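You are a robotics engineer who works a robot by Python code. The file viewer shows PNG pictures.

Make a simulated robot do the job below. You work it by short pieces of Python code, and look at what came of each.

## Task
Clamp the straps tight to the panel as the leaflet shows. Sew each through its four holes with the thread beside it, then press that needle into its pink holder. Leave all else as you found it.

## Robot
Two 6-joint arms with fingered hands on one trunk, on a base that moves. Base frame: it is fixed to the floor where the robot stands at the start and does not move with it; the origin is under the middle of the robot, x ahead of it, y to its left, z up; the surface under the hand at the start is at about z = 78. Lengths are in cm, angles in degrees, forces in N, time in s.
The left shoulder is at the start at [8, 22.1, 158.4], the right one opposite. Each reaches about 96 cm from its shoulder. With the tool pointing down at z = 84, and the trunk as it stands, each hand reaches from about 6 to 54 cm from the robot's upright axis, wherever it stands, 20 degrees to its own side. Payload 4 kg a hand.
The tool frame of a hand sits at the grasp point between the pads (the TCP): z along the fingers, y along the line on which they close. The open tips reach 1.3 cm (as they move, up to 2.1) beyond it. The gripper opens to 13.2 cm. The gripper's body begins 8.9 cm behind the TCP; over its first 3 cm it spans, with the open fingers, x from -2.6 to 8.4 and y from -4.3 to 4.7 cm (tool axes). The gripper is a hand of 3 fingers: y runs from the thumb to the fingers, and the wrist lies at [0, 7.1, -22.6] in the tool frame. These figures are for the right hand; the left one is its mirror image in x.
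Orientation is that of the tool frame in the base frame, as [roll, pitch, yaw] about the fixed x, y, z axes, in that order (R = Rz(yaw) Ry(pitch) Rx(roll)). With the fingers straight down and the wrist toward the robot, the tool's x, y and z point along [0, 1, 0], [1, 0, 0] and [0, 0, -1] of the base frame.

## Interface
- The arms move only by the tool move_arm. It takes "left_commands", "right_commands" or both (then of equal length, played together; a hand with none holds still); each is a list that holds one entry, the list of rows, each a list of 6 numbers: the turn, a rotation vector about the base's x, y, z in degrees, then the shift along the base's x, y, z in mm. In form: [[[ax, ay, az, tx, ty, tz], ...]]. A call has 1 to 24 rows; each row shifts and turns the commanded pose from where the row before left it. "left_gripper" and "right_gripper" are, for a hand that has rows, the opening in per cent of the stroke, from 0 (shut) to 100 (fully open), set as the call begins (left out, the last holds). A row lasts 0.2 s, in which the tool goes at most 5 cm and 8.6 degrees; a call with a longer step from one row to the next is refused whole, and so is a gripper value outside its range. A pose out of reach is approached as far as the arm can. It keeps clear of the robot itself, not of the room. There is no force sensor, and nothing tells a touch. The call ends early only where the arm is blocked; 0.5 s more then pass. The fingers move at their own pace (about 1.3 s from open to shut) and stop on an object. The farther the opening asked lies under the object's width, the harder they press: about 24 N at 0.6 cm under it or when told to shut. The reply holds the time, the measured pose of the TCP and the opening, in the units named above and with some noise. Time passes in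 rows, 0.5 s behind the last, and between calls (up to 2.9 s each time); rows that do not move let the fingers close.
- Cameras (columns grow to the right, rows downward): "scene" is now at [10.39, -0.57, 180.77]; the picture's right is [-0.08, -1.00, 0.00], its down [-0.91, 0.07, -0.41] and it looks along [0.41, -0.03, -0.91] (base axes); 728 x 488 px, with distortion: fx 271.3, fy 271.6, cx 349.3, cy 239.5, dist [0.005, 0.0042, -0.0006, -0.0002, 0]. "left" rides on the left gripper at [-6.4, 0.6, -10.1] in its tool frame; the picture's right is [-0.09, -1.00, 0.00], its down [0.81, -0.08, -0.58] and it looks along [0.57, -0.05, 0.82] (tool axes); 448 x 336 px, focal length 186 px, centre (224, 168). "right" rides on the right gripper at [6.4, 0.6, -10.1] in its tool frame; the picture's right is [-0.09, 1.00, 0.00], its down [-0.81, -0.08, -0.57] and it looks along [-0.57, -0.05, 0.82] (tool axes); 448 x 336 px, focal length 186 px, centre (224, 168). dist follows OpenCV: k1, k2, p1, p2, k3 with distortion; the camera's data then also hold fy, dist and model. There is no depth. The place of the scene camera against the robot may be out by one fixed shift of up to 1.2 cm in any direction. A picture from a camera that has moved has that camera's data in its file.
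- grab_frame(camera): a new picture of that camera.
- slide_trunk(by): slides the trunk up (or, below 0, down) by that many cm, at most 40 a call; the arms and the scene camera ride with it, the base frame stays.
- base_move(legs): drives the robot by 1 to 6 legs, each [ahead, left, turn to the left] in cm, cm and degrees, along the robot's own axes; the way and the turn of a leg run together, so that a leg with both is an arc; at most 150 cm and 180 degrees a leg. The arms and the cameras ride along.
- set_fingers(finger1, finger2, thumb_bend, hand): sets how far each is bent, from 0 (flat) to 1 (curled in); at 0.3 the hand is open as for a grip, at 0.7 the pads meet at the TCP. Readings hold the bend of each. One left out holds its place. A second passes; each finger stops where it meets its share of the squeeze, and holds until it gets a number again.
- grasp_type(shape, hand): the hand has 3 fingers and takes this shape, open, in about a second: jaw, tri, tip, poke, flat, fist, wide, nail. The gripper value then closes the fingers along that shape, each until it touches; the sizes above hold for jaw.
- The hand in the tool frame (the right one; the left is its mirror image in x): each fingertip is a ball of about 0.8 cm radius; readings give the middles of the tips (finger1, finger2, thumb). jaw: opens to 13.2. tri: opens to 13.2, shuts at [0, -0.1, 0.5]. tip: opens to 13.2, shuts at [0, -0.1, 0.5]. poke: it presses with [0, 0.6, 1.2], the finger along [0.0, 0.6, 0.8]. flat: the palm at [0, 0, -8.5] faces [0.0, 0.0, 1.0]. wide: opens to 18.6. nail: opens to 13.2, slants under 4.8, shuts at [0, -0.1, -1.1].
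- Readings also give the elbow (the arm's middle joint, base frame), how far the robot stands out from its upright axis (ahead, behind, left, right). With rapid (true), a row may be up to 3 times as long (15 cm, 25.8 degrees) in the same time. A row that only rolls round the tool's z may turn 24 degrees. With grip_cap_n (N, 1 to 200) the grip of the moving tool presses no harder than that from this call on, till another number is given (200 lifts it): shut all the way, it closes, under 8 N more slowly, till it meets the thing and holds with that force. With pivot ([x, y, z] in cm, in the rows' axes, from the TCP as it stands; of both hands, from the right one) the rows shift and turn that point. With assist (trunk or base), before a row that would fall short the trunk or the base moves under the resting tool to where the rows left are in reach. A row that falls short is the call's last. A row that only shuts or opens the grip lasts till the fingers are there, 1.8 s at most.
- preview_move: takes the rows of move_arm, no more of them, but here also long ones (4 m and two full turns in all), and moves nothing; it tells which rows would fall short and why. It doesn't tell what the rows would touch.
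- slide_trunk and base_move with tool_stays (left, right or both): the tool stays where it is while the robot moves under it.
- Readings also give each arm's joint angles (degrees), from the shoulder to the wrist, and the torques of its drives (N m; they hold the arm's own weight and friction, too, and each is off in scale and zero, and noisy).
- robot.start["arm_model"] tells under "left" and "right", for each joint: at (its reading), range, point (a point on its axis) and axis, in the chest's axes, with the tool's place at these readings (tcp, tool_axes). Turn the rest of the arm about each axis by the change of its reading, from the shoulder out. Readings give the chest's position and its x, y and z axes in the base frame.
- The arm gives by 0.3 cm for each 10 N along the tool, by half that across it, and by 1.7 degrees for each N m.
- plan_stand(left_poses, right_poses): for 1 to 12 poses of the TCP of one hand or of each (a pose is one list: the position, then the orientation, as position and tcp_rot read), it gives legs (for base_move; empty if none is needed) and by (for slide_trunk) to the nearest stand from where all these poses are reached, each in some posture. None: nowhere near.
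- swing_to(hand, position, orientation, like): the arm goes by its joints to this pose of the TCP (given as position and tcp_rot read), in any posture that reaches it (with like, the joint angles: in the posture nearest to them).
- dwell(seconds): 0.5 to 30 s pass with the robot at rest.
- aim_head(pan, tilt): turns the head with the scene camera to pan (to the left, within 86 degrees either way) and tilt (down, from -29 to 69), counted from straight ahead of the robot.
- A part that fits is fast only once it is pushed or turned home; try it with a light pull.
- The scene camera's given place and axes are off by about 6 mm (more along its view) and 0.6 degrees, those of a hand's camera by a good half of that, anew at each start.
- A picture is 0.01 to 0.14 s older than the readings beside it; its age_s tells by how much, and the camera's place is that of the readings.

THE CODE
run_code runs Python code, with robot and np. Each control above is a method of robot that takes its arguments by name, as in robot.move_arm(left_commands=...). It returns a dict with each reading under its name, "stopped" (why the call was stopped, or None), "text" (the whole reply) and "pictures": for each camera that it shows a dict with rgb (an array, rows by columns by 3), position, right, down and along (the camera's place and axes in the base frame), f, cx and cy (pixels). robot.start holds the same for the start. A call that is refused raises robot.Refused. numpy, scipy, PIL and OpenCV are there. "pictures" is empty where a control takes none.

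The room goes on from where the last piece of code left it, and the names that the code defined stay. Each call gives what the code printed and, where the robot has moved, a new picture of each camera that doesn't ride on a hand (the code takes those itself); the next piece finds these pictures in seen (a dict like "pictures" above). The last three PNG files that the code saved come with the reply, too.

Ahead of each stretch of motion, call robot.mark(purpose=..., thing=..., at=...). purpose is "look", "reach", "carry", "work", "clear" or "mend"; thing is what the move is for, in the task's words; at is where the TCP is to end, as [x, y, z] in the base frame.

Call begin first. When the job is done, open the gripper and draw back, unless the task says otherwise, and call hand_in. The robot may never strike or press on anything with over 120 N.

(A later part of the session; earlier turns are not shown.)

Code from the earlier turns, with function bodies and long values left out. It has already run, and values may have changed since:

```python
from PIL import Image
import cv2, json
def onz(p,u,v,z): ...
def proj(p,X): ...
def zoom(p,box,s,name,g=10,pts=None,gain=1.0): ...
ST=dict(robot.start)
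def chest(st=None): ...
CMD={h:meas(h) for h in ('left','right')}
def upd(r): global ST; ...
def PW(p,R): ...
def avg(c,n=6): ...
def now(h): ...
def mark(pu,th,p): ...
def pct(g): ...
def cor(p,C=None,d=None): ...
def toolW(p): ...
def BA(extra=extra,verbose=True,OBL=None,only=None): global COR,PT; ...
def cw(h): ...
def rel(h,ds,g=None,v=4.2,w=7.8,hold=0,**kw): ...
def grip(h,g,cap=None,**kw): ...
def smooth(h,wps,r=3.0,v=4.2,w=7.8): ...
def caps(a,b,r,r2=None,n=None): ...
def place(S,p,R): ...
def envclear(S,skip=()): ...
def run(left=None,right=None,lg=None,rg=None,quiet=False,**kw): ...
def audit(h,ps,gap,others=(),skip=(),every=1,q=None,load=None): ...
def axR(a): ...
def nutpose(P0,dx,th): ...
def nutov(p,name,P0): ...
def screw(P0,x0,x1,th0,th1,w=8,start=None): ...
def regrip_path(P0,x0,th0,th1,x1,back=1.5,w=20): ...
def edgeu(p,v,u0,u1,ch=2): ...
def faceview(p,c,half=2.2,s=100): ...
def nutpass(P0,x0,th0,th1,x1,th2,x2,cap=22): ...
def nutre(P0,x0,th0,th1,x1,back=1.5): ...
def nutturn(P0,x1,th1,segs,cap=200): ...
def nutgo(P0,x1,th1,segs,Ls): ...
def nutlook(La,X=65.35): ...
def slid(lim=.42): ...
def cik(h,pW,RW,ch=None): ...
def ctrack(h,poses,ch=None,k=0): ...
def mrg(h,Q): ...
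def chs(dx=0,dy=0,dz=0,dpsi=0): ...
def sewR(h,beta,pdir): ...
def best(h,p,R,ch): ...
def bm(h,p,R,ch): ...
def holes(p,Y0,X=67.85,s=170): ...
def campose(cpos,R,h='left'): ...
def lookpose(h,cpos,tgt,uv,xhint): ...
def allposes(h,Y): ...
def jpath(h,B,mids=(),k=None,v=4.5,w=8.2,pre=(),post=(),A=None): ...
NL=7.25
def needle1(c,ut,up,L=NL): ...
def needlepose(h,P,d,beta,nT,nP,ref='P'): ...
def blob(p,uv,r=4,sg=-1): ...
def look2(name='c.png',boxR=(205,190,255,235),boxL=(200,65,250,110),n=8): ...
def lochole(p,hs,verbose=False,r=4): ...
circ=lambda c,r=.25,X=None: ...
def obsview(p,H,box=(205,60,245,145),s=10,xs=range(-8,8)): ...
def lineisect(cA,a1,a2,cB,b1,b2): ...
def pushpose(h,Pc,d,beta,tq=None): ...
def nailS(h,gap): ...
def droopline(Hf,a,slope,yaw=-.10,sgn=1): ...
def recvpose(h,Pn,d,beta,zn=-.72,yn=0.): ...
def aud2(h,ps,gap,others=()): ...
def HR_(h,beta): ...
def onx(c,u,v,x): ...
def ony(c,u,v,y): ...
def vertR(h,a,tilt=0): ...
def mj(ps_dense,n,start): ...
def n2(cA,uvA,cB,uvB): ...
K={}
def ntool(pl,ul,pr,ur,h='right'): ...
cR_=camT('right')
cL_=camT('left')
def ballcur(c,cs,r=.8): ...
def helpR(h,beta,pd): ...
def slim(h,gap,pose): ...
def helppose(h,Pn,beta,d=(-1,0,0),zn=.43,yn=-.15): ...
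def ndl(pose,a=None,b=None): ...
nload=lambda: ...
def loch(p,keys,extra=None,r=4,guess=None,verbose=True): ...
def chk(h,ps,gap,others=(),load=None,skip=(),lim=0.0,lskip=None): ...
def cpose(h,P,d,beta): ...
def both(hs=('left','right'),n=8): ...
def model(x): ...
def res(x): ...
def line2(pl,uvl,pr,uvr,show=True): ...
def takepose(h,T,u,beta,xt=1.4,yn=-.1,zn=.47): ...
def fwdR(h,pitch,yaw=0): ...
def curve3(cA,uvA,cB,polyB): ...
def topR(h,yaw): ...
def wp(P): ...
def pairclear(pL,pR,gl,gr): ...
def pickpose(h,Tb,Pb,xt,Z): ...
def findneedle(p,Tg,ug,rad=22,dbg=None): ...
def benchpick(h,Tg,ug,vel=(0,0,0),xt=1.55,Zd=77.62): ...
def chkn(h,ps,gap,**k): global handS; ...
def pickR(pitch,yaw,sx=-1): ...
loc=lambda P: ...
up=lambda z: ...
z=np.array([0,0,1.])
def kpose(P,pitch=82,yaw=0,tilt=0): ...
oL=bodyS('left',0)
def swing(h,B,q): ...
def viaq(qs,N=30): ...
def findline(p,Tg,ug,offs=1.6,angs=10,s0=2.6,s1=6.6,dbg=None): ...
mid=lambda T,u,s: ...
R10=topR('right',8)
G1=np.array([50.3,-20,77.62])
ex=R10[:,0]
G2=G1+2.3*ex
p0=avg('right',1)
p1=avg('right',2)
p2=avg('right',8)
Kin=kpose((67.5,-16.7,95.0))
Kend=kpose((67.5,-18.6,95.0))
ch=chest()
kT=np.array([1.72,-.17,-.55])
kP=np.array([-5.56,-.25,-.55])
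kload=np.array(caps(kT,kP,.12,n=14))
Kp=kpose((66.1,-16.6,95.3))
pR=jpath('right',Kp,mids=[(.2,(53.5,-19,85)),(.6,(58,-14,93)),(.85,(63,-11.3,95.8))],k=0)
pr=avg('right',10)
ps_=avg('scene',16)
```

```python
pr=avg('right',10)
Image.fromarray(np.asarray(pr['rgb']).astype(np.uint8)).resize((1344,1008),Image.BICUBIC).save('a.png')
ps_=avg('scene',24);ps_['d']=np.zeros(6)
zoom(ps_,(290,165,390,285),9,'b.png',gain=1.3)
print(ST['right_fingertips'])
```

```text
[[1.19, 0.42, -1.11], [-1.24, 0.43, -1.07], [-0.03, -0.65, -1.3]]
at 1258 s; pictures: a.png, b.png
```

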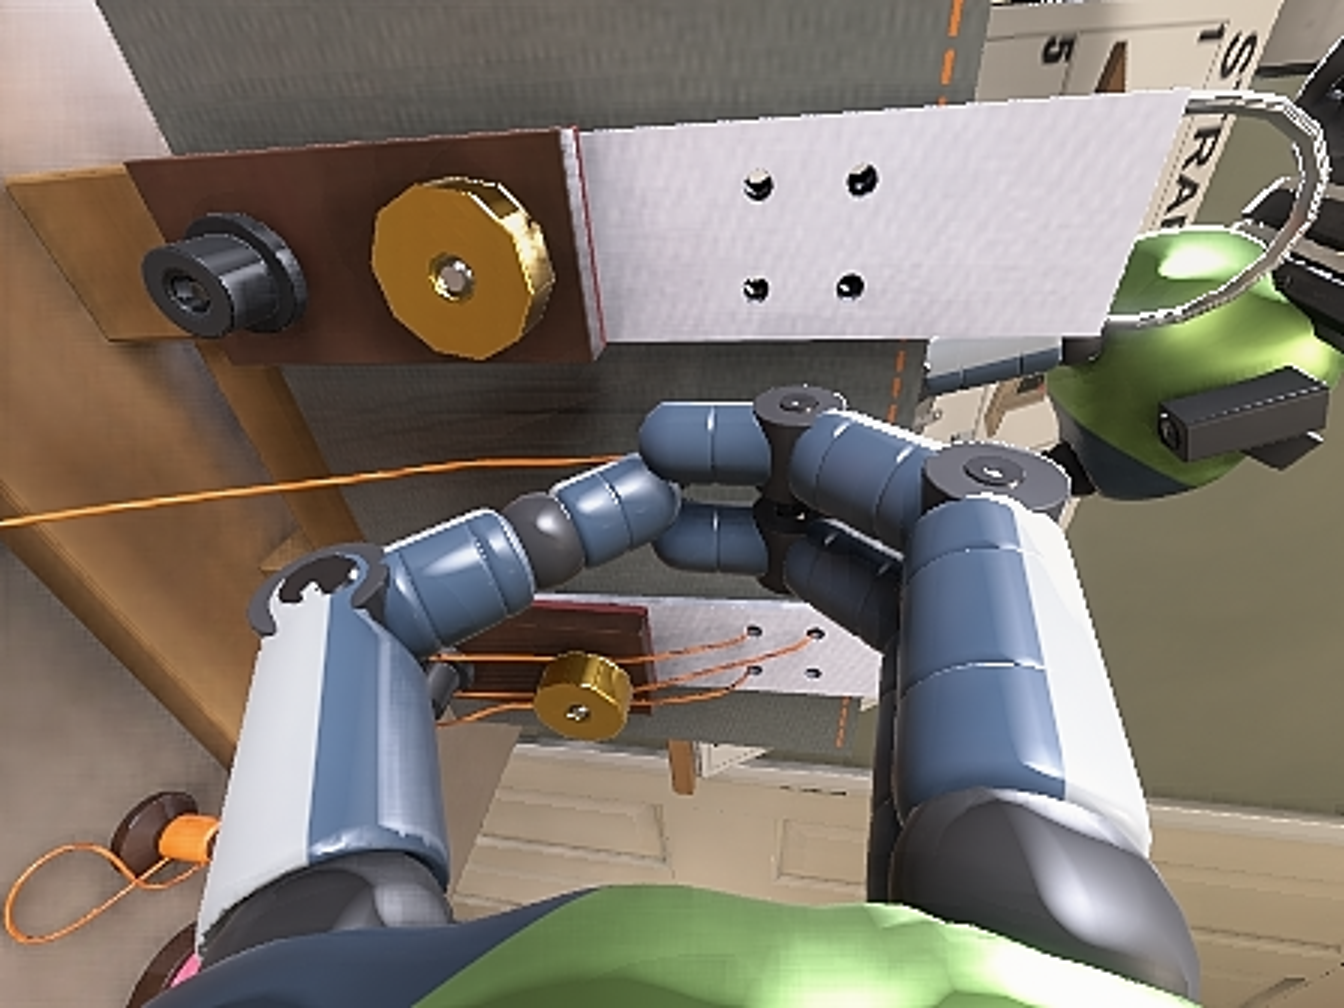

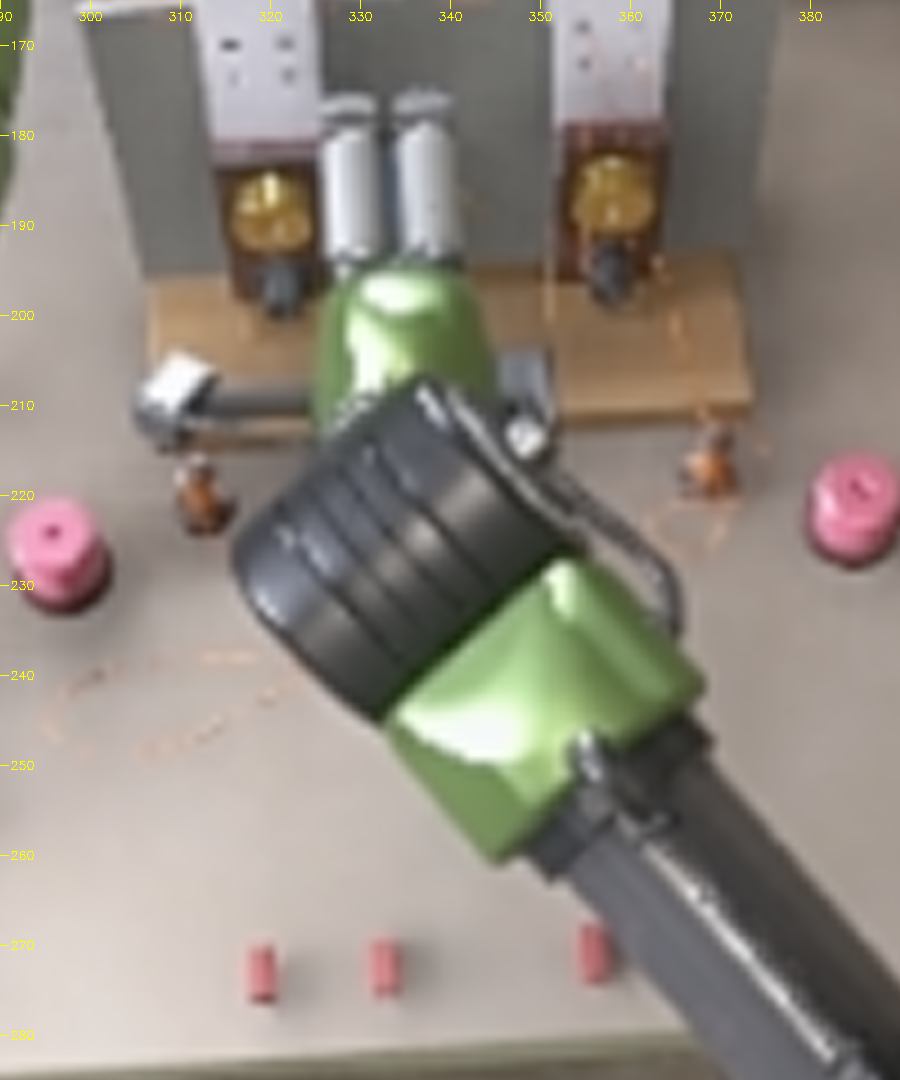

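```python
hang=np.array(caps((1.0,1.2,-.5),(-3.8,-4.3,0),.12,n=10))
Bb=(np.array([52.5,-17.5,84.0]),topR('right',25))
pR=jpath('right',Bb,mids=[(.15,(63.5,-11.3,95.6)),(.45,(58,-13.5,93)),(.8,(53.5,-16.8,87))],k=0)
assert chkn('right',pR,0,others=[oL],load=hang)
mark('mend','left needle, slipped in the grip',Bb[0])
run(right=pR)
pr=avg('right',6);K['n8']=pr;pr['d']=np.zeros(6);ps_=avg('scene',12);ps_['d']=np.zeros(6)
Image.fromarray(np.asarray(pr['rgb']).astype(np.uint8)).resize((1344,1008),Image.BICUBIC).save('a.png')
zoom(ps_,(310,200,400,285),11,'b.png',gain=1.3)
```

```text
right 14 rows env (np.float64(1.8), 'stackL', array([ 66.3, -11.1,  95.5])) other 4.2 load (np.float64(2.01), 'panelJ', array([ 66.3, -11.1,  95.5])) margin 11 err 0.00
t 1260.9
right W [ 52.45 -17.56  84.05] err [-0.05 -0.06  0.05] rot err [-0.03  0.07 -0.05] gap 0.01 q [ -13.5    7.5   93.1   40.8 -104.7   88.7]
at 1261 s; pictures: scene, a.png, b.png
```

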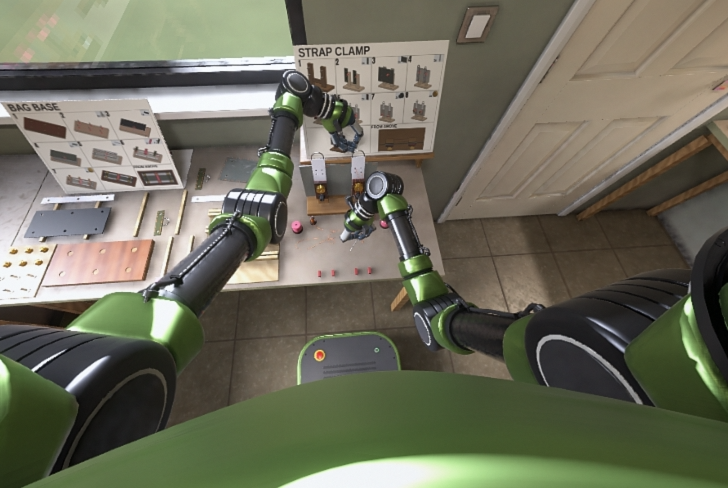

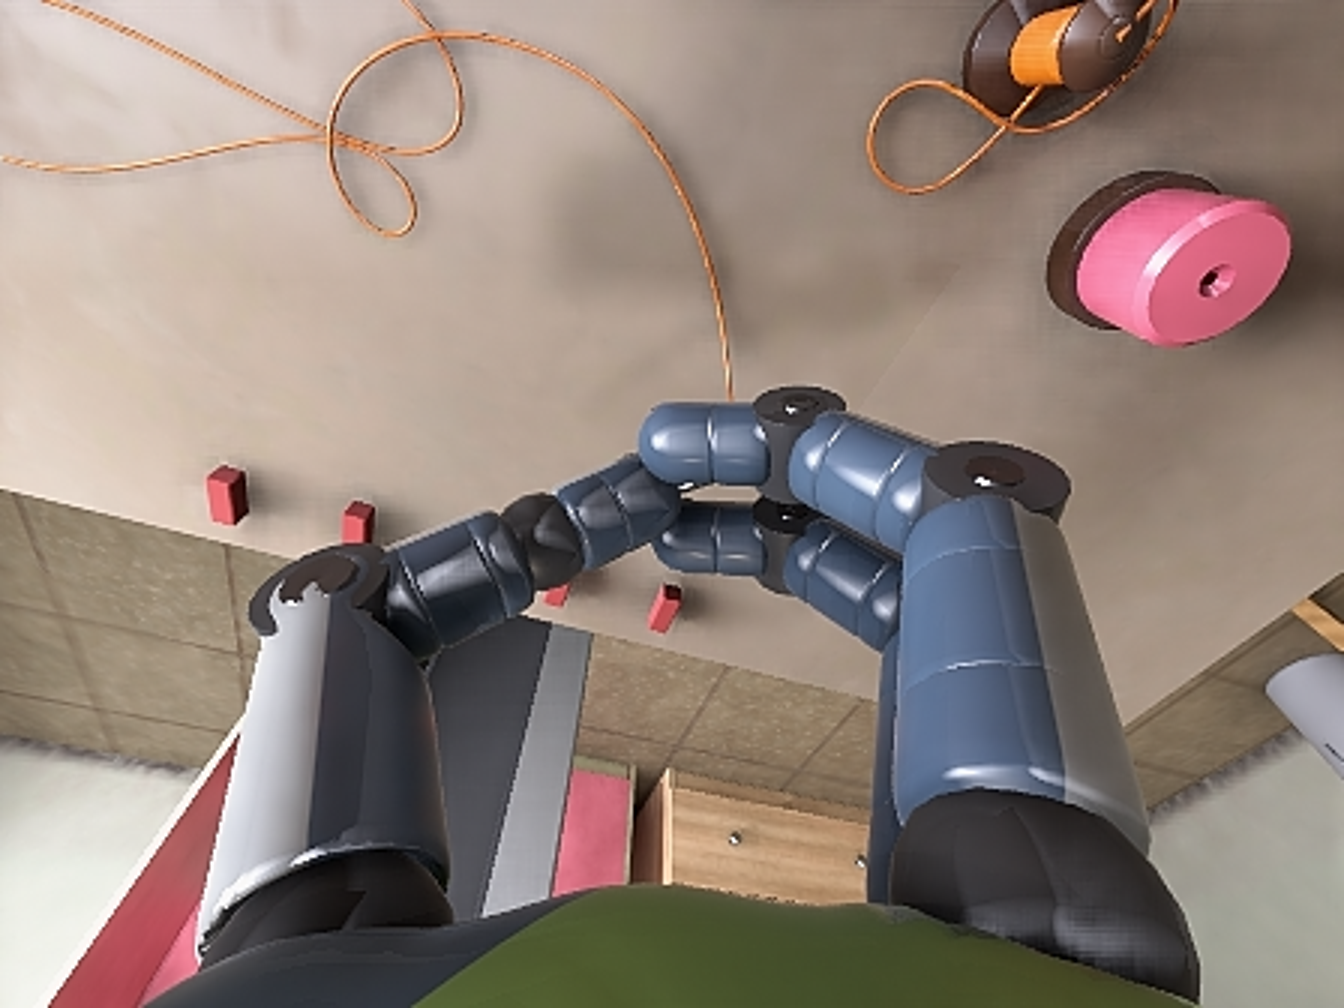

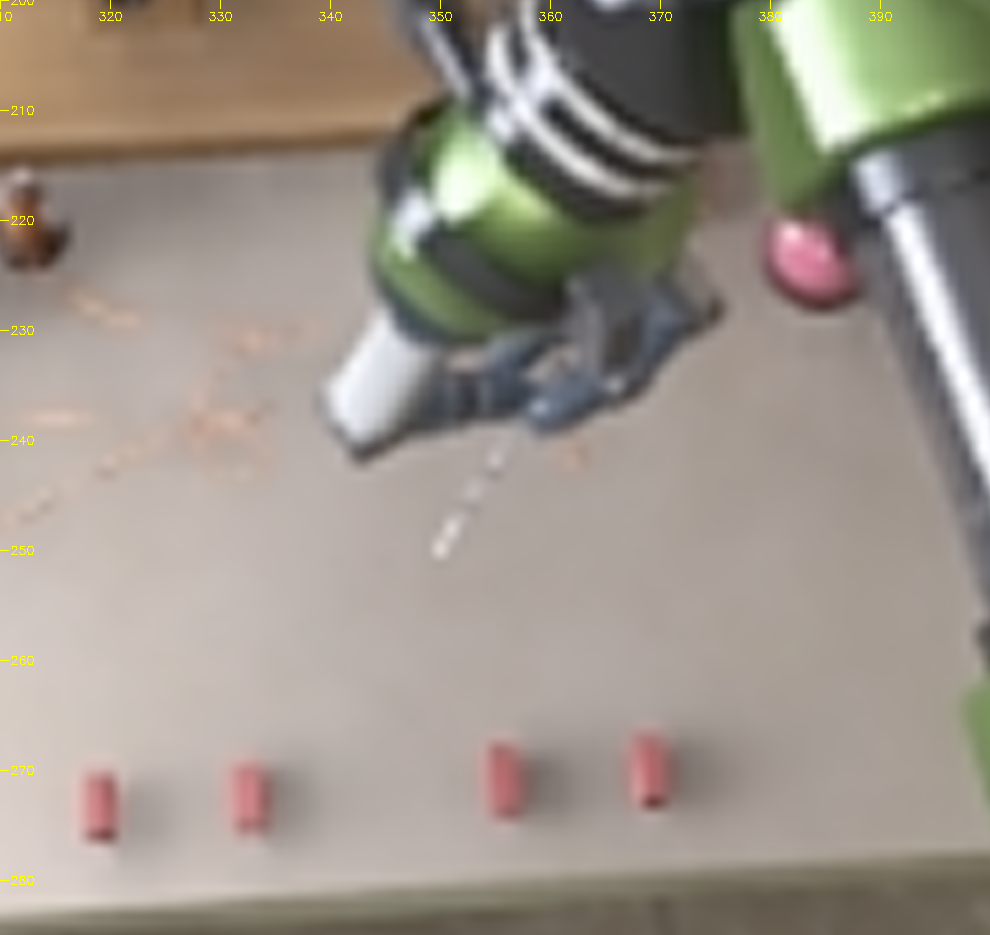

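```python
Rl=topR('right',36)
pR=smooth('right',[((52.2,-19.3,80.8),topR('right',30)),((51.3,-21.8,78.05),Rl)],r=1,v=1.4,w=7.5)
assert chkn('right',pR,0)
run(right=pR,quiet=True)
r=grip('right',2.4)
pR=smooth('right',[((51.3,-21.8,79.3),Rl),((51.3,-21.8,80.5),topR('right',-12))],r=.5,v=1.6,w=7.8)
run(right=pR)
pr=avg('right',3);K['n9']=pr;pr['d']=np.zeros(6)
zoom(pr,(140,60,300,230),6,'a.png',gain=1.2)
```

```text
right 7 rows env (np.float64(0.38), 'table', array([ 51.3, -21.8,  78. ])) other 9.0 load (9, '') margin 8 err 0.01
t 1267.0 gap 2.32 [[1.3, 1.96, -1.11], [-1.21, 2.03, -1.03], [0.04, -2.1, -1.18]] [0.68, 0.68, 0.48]
t 1269.2
right W [ 51.21 -21.87  80.55] err [-0.09 -0.07  0.05] rot err [0.13 0.21 0.13] gap 2.36 q [ -8.5  -2.5  98.8  37.3 -81.3 110.4]
at 1269 s; pictures: scene, a.png
```

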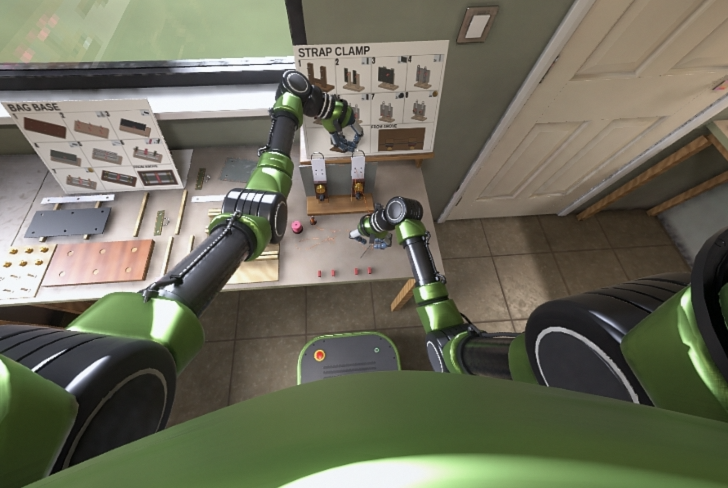

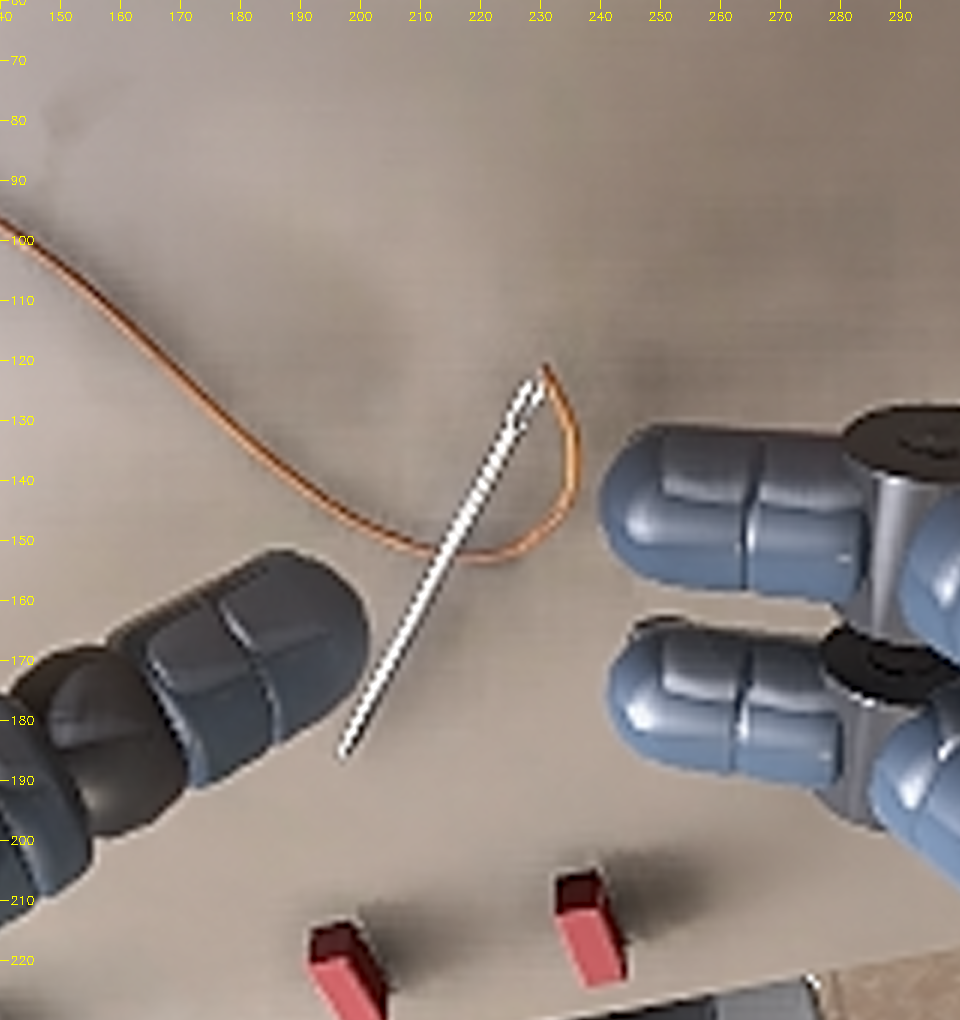

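```python
c=cor(pr);T_=onz(c,230,121,78.15);P_=onz(c,196.8,186.5,78.15);ul=(T_-P_)/np.linalg.norm(T_-P_);print(T_,P_,np.linalg.norm(T_-P_),np.degrees(np.arctan2(ul[1],ul[0])))
p=avg('right',2);T_,ul,s=findline(p,T_,ul,s0=.5,s1=6.8,dbg='a.png');print(T_,ul,s,np.degrees(np.arctan2(ul[1],ul[0])))
t,R=toolW(p);CMD['right']=PW(t,cw('right')[1])
G=pickpose('right',T_,T_-NL*ul,4.9,77.55);print(G[0],best('right',*G,chest()))
pR=smooth('right',[(G[0]+[0,0,1.3],G[1]),(G[0]+[0,0,.5],G[1])],r=.5,v=1.4,w=7.8)
assert s>18 and chkn('right',pR,2.0)
mark('mend','left needle, off its thread loop',G[0])
run(right=pR+[PW(*G)],rg=pct(2.0))
p0=avg('right',1);grip('right',0,cap=5);p1=avg('right',2)
Image.fromarray(np.hstack([zoom(p,(160,50,270,215),6,None,10,gain=1.3) for p in (p0,p1)])).save('b.png')
```

```text
[ 52.33 -22.84  78.15] [ 47.14 -18.13  78.15] 7.0141502129239806 -42.23915072347392
[ 52.22 -22.96  78.15] [ 0.72 -0.7   0.  ] 45.0 -44.23915072347393
[ 48.6  -19.65  77.55] [-17, -9, 100, 21, -56, 146] m26 | [-17, -9, 100, -159, 56, -34] m5
right 6 rows env (np.float64(0.38), 'table', array([ 48.6, -19.7,  78. ])) other 9.0 load (9, '') margin 25 err 0.01
t 1274.0
right W [ 48.81 -19.51  77.63] err [0.21 0.14 0.08] rot err [ 0.17 -0.14  0.07] gap 2.08 q [-17.7  -9.7 101.2  20.6 -56.3 146.6]
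t 1275.5 gap 0.0 [[1.2, 0.47, -1.07], [-1.13, 0.42, -1.21], [0.06, -0.6, -1.32]] [0.76, 0.76, 0.6]
at 1275 s; pictures: scene, a.png, b.png
```

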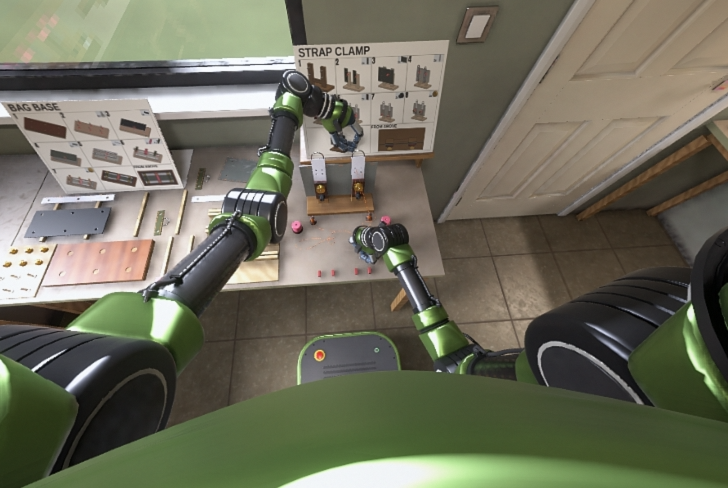

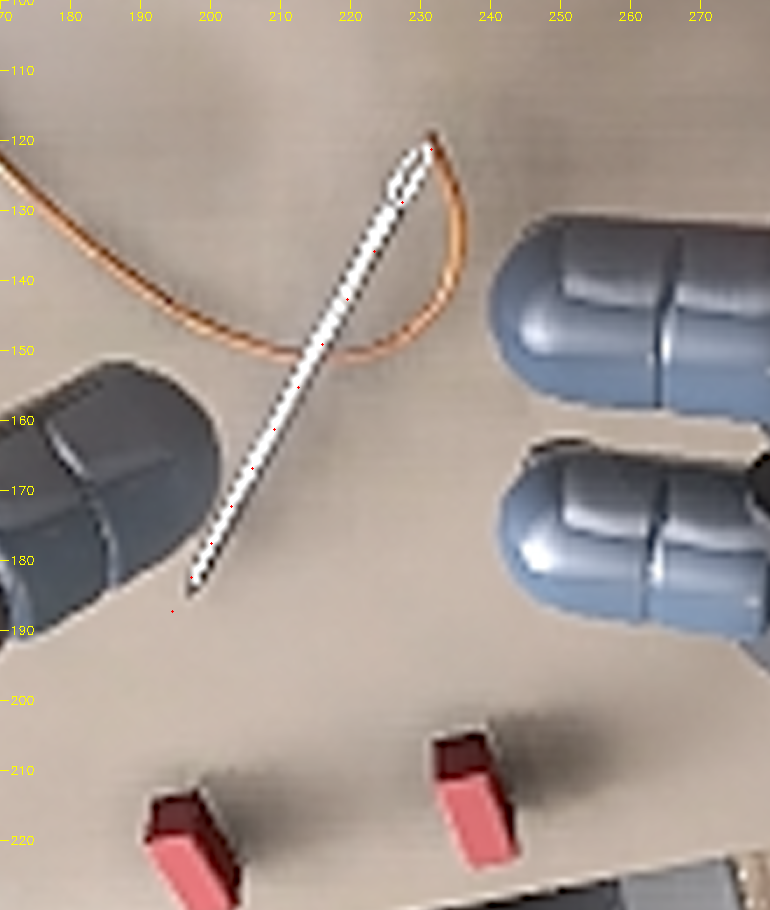

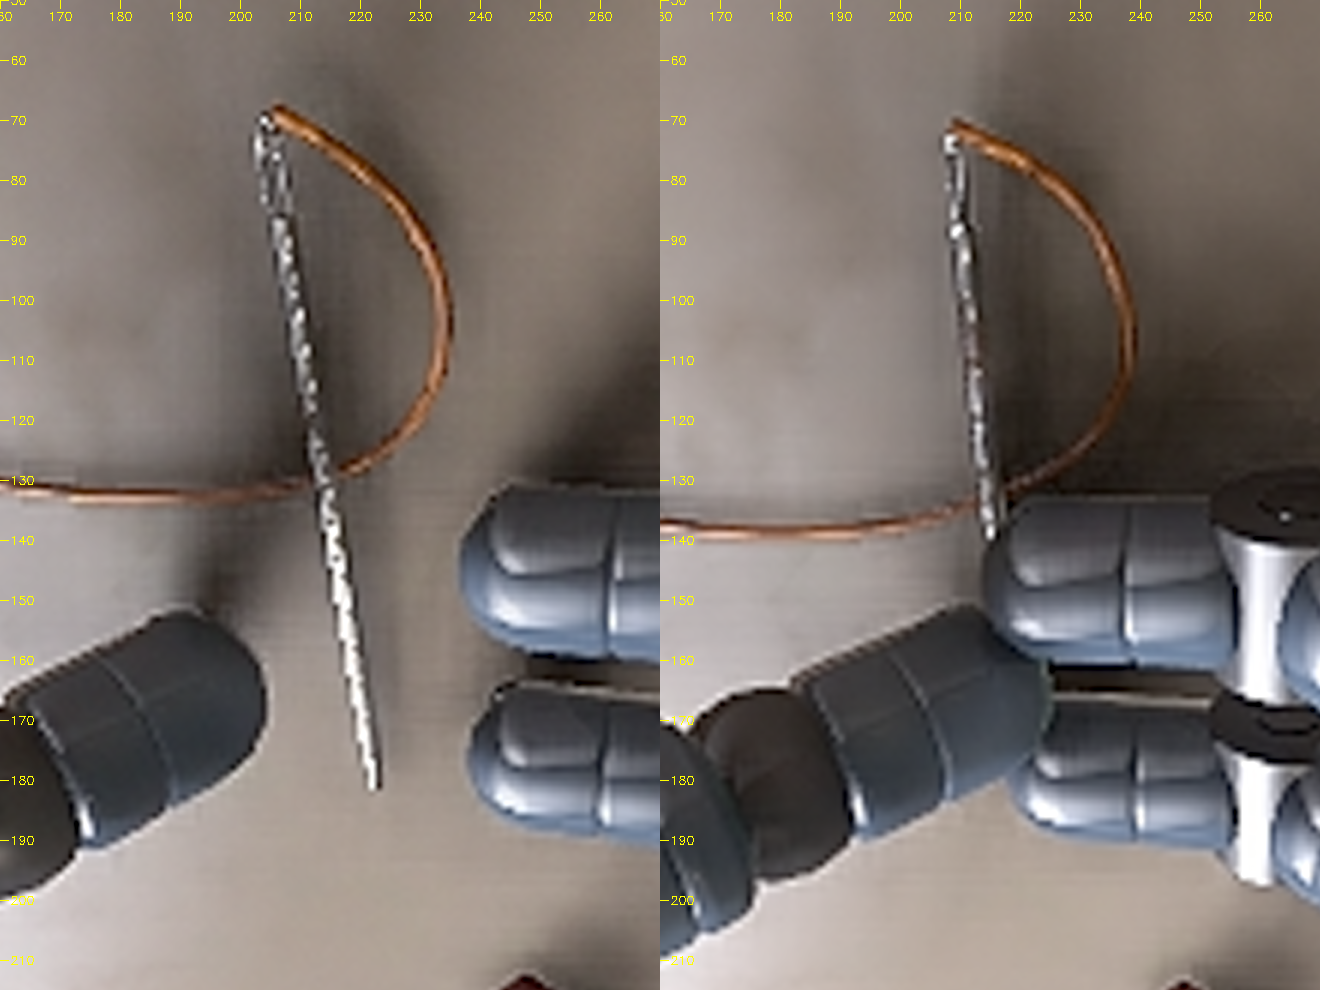

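```python
xt0=onz(cR_,209,70.5,-.45);print(xt0)
R10=topR('right',12);G1=np.array([50.5,-28,0])-xt0[0]*R10[:,0];G1[2]=77.55
c=cw('right')
pR=smooth('right',[(c[0]+[0,0,1.2],c[1]),(G1+[0,0,1.2],R10),(G1,R10)],r=.6,v=1.5,w=6.5)
assert chkn('right',pR,0,lim=-.2)
mark('mend','left needle, to regrip at its tail',G1)
run(right=pR)
p0=avg('right',2)
zoom(p0,(130,30,280,215),6,'a.png',10,gain=1.3)
print(ST['right_joint torques'])
```

```text
[ 5.08 -0.08 -0.45]
right 11 rows env (np.float64(-0.12), 'table', array([ 45.5, -29.1,  77.6])) other 9.0 load (9, '') margin 14 err 0.01
t 1278.1
right W [ 45.6  -29.13  77.56] err [ 0.08 -0.07  0.01] rot err [0.18 0.13 0.26] gap 0.0 q [   3.1   -7.2   98.6   39.4 -100.2   79.7]
[-2.1, 7.53, 0.4, 9.26, -0.11, -0.52, 0.02]
at 1278 s; pictures: scene, a.png
```

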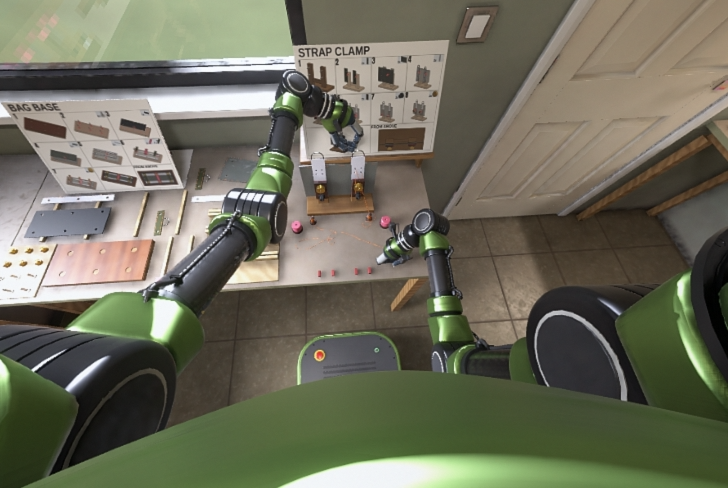

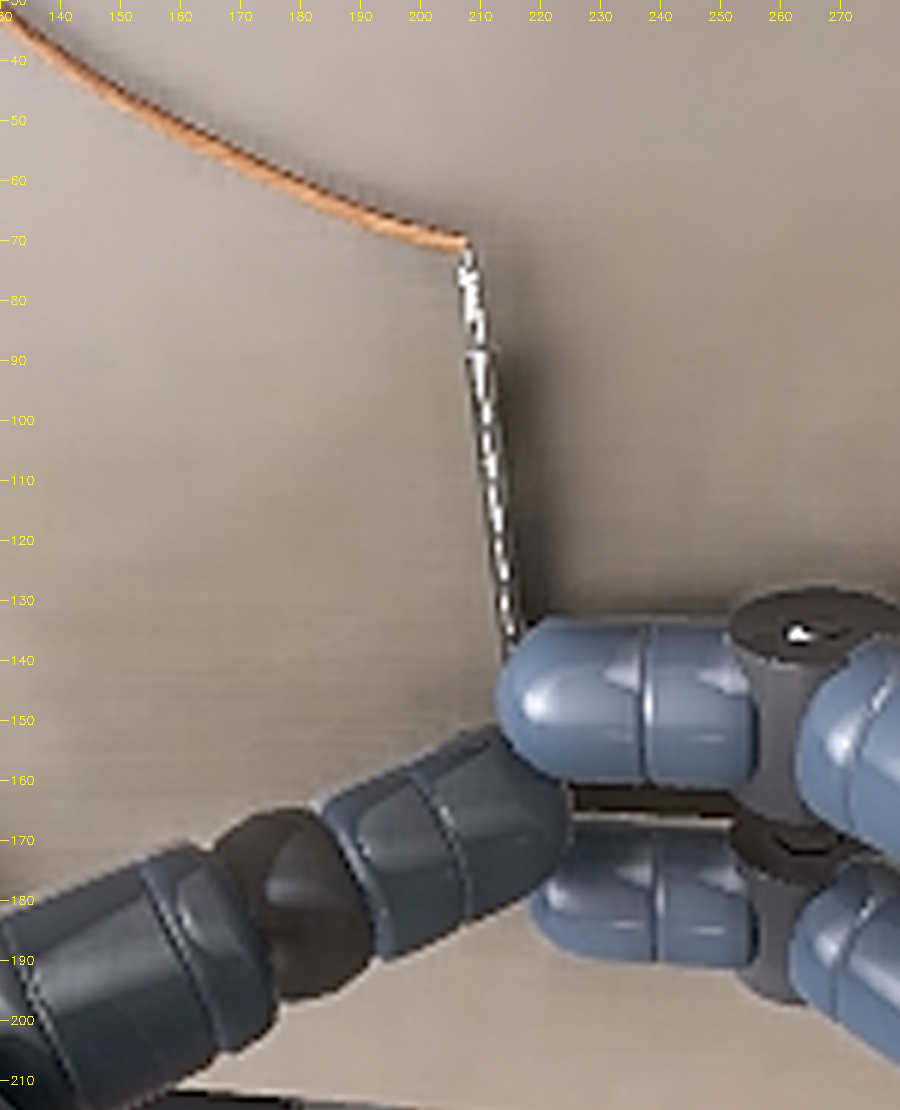

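```python
ex=R10[:,0];G2=G1+(5.08-1.85)*ex
mark('reach','left needle, as a pick for the caught loop',G2)
run(right=[PW(G1,R10)]*2+[PW(G1+.45*z,R10),PW((G1+G2)/2+.55*z,R10),PW(G2+.45*z,R10),PW(G2,R10)],rg=pct(1.8),quiet=True)
zs=[(G2[2],now('right')[0][2],ST['right_joint torques'])]
G3=G2.copy()
for i in range(3):
    G3=G3-.14*z;run(right=[PW(G3,R10)],quiet=True);zs.append((G3[2],now('right')[0][2],ST['right_joint torques']))
    if zs[-1][1]-G3[2]>zs[0][1]-zs[0][0]+.13 or zs[-1][1]-G3[2]>.25: break
for x in zs: print(np.round(x[:2],2),x[2])
p0=avg('right',1);print(ST['right_fingertips'])
zoom(p0,(180,100,270,225),7,'a.png',10,gain=1.3)
```

```text
[77.55 77.65] [0.05, 7.87, 0.05, 8.62, -0.46, -0.45, -0.02]
[77.41 77.62] [-0.53, 7.17, -0.8, 8.2, -0.53, -0.14, -0.24]
[77.27 77.57] [-0.84, 7.36, -0.58, 6.62, -0.79, -0.23, -0.17]
[[1.17, 1.69, -1.09], [-1.17, 1.68, -1.07], [-0.03, -1.76, -1.32]]
at 1282 s; pictures: scene, a.png
```

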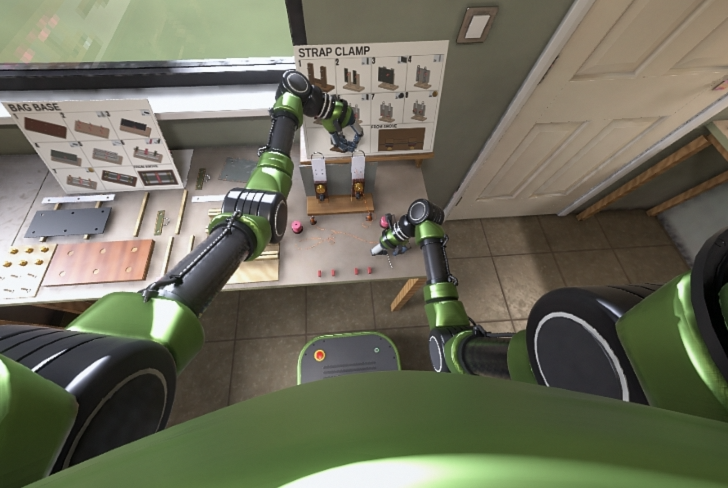

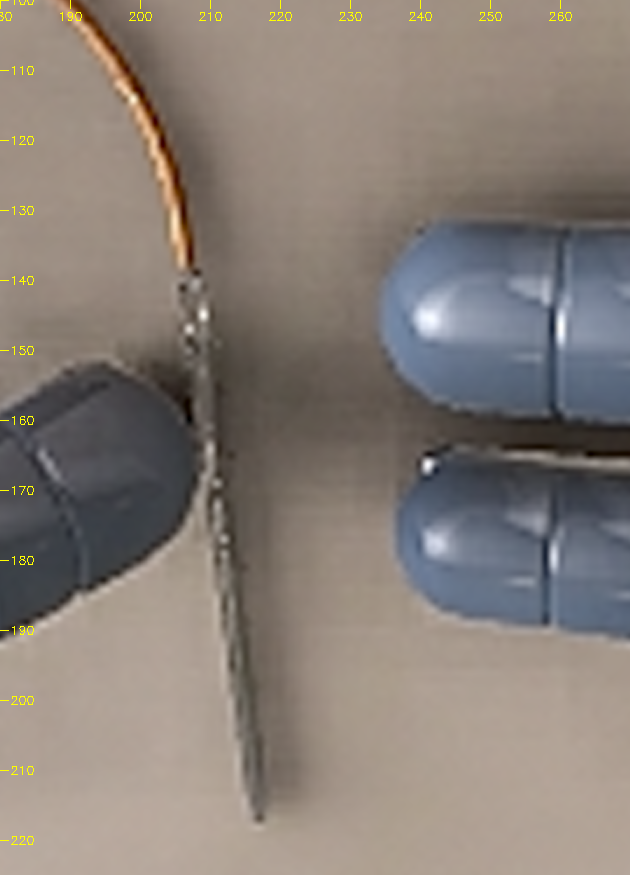

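```python
tt=onz(cR_,207.5,138.5,-.5);pp=onz(cR_,216.8,218,-.5);print(tt,pp)
G4=G3+R10@np.array([tt[0]-1.9,-.45,0]);G4[2]=77.3
run(right=[PW(G3+.42*z,R10),PW(G4+.4*z,R10),PW(G4,R10)],quiet=True)
p0=avg('right',1);grip('right',0,cap=5);p1=avg('right',2)
rel('right',[[0,0,2.7]],v=.8);p2=avg('right',4)
upd(robot.dwell(seconds=2));p3=avg('right',8);K['n10']=p3;print(ST['right_fingertips'])
Image.fromarray(np.hstack([zoom(p,(195,110,250,225),7,None,10,gain=1.3) for p in (p0,p1,p2,p3)])).save('a.png')
```

```text
[ 1.46 -0.68 -0.5 ] [-5.82 -0.96 -0.5 ]
t 1286.9 gap 0.0 [[1.22, 0.38, -1.09], [-1.19, 0.39, -1.07], [-0.06, -0.65, -1.42]] [0.76, 0.76, 0.59]
t 1288.4
right W [ 48.23 -28.    79.86] err [ 0.07  0.04 -0.14] rot err [ 0.02 -0.19 -0.02] gap 0.0 q [   1.2   -3.6   99.    39.9 -101.7   83.6]
[[1.17, 0.32, -1.08], [-1.19, 0.28, -1.1], [-0.04, -0.67, -1.32]]
at 1291 s; pictures: scene, a.png
```

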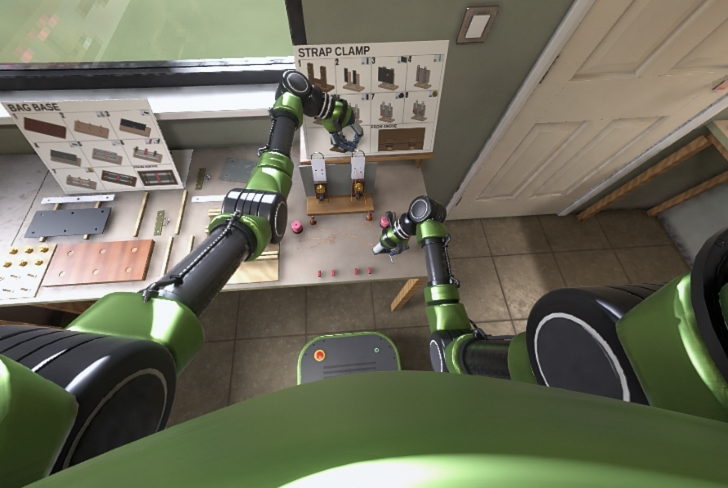

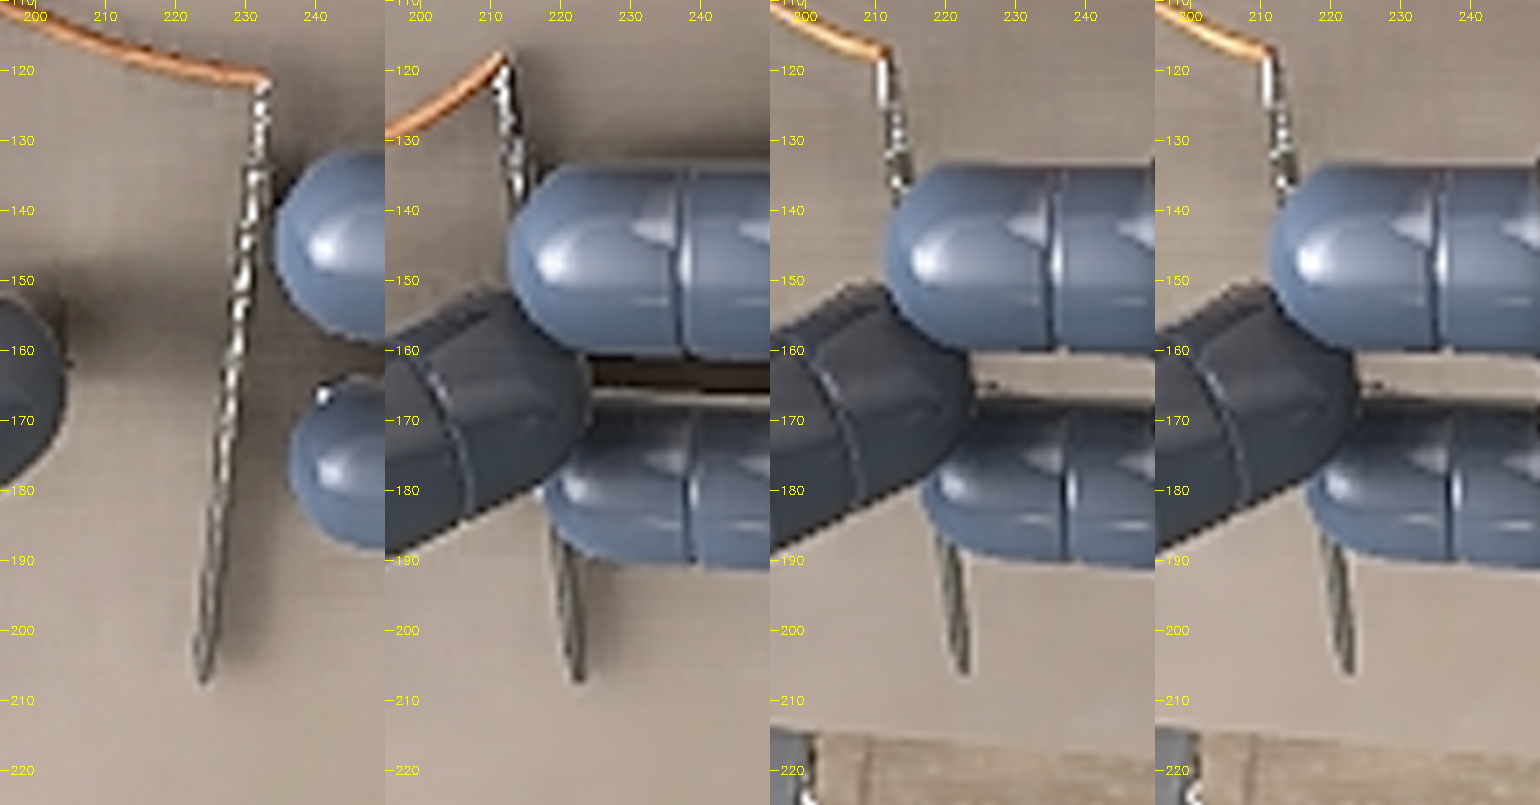

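```python
kT,kP=onz(cR_,211.4,116.8,-.55),onz(cR_,222.9,206.7,-.55);print(kT,kP,np.linalg.norm(kT-kP))
kload=np.array(caps(kT,kP,.12,n=14))
def ncontrast(h,a,b,s0=0,s1=1):
    p=avg(h,2);G=np.asarray(p['rgb'],np.float32).mean(2);Cn=np.abs(G-cv2.medianBlur(G.astype(np.uint8),9))
    q=proj(cR_ if h=='right' else cL_,np.linspace(a+(b-a)*s0,a+(b-a)*s1,20)).astype(np.float32);Cn=cv2.dilate(Cn,np.ones((1,3),np.uint8))
    return cv2.remap(Cn,q[:,:1].copy(),q[:,1:].copy(),cv2.INTER_LINEAR).mean(),p
print(ncontrast('right',kT,kP,.76,.97)[0])
Kp=kpose((66.1,-16.6,95.3))
pR=jpath('right',Kp,mids=[(.2,(49.5,-26.5,85)),(.6,(56.5,-17,93)),(.85,(62.8,-12.6,95.8))],k=0)
assert chkn('right',pR,0,others=[oL],load=kload)
mark('mend','right thread loop caught under the cap',Kp[0])
run(right=pR[:8],quiet=True);s,p=ncontrast('right',kT,kP,.76,.97);print(s)
zoom(p,(170,100,280,225),7,'c.png',10,gain=1.3)
assert s>8
run(right=pR[8:])
pr=avg('right',10);K['n11']=pr;pr['d']=np.zeros(6);ps_=avg('scene',16);ps_['d']=np.zeros(6)
zoom(pr,(150,110,310,270),6.5,'a.png',gain=1.5)
zoom(ps_,(310,150,380,215),15,'b.png',gain=1.3)
print({k:proj(cor(pr),PT[k]).round(1) for k in ['sRa','sRb','sRc','sRd','RuT','RlT','sLb','sLd']},proj(cR_,np.array([kT,kP])))
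```

```text
[ 2.79 -0.26 -0.55] [-4.47 -0.32 -0.55] 7.259543918154117
91.66414
right 15 rows env (np.float64(1.71), 'panelJ', array([ 66.7, -12.1,  95.5])) other 5.2 load (np.float64(1.06), 'stackR', array([ 66.7, -12.1,  95.5])) margin 13 err 0.00
85.040375
t 1298.0
right W [ 66.74 -12.06  95.53] err [0.06 0.07 0.02] rot err [-0.23  0.2   0.02] gap 0.0 q [-34.7   1.3  99.  -25.4 -66.4  38.2]
{'sRa': array([271.2, 202.8]), 'sRb': array([270.2, 216.6]), 'sRc': array([250. , 201.9]), 'sRd': array([250.3, 215.5]), 'RuT': array([190.1, 229.8]), 'RlT': array([136.5, 225.1]), 'sLb': array([284.1,  73.6]), 'sLd': array([250.7,  75.6])} [[211.4 116.8]
 [222.9 206.7]]
at 1299 s; pictures: scene, c.png, a.png, b.png
```

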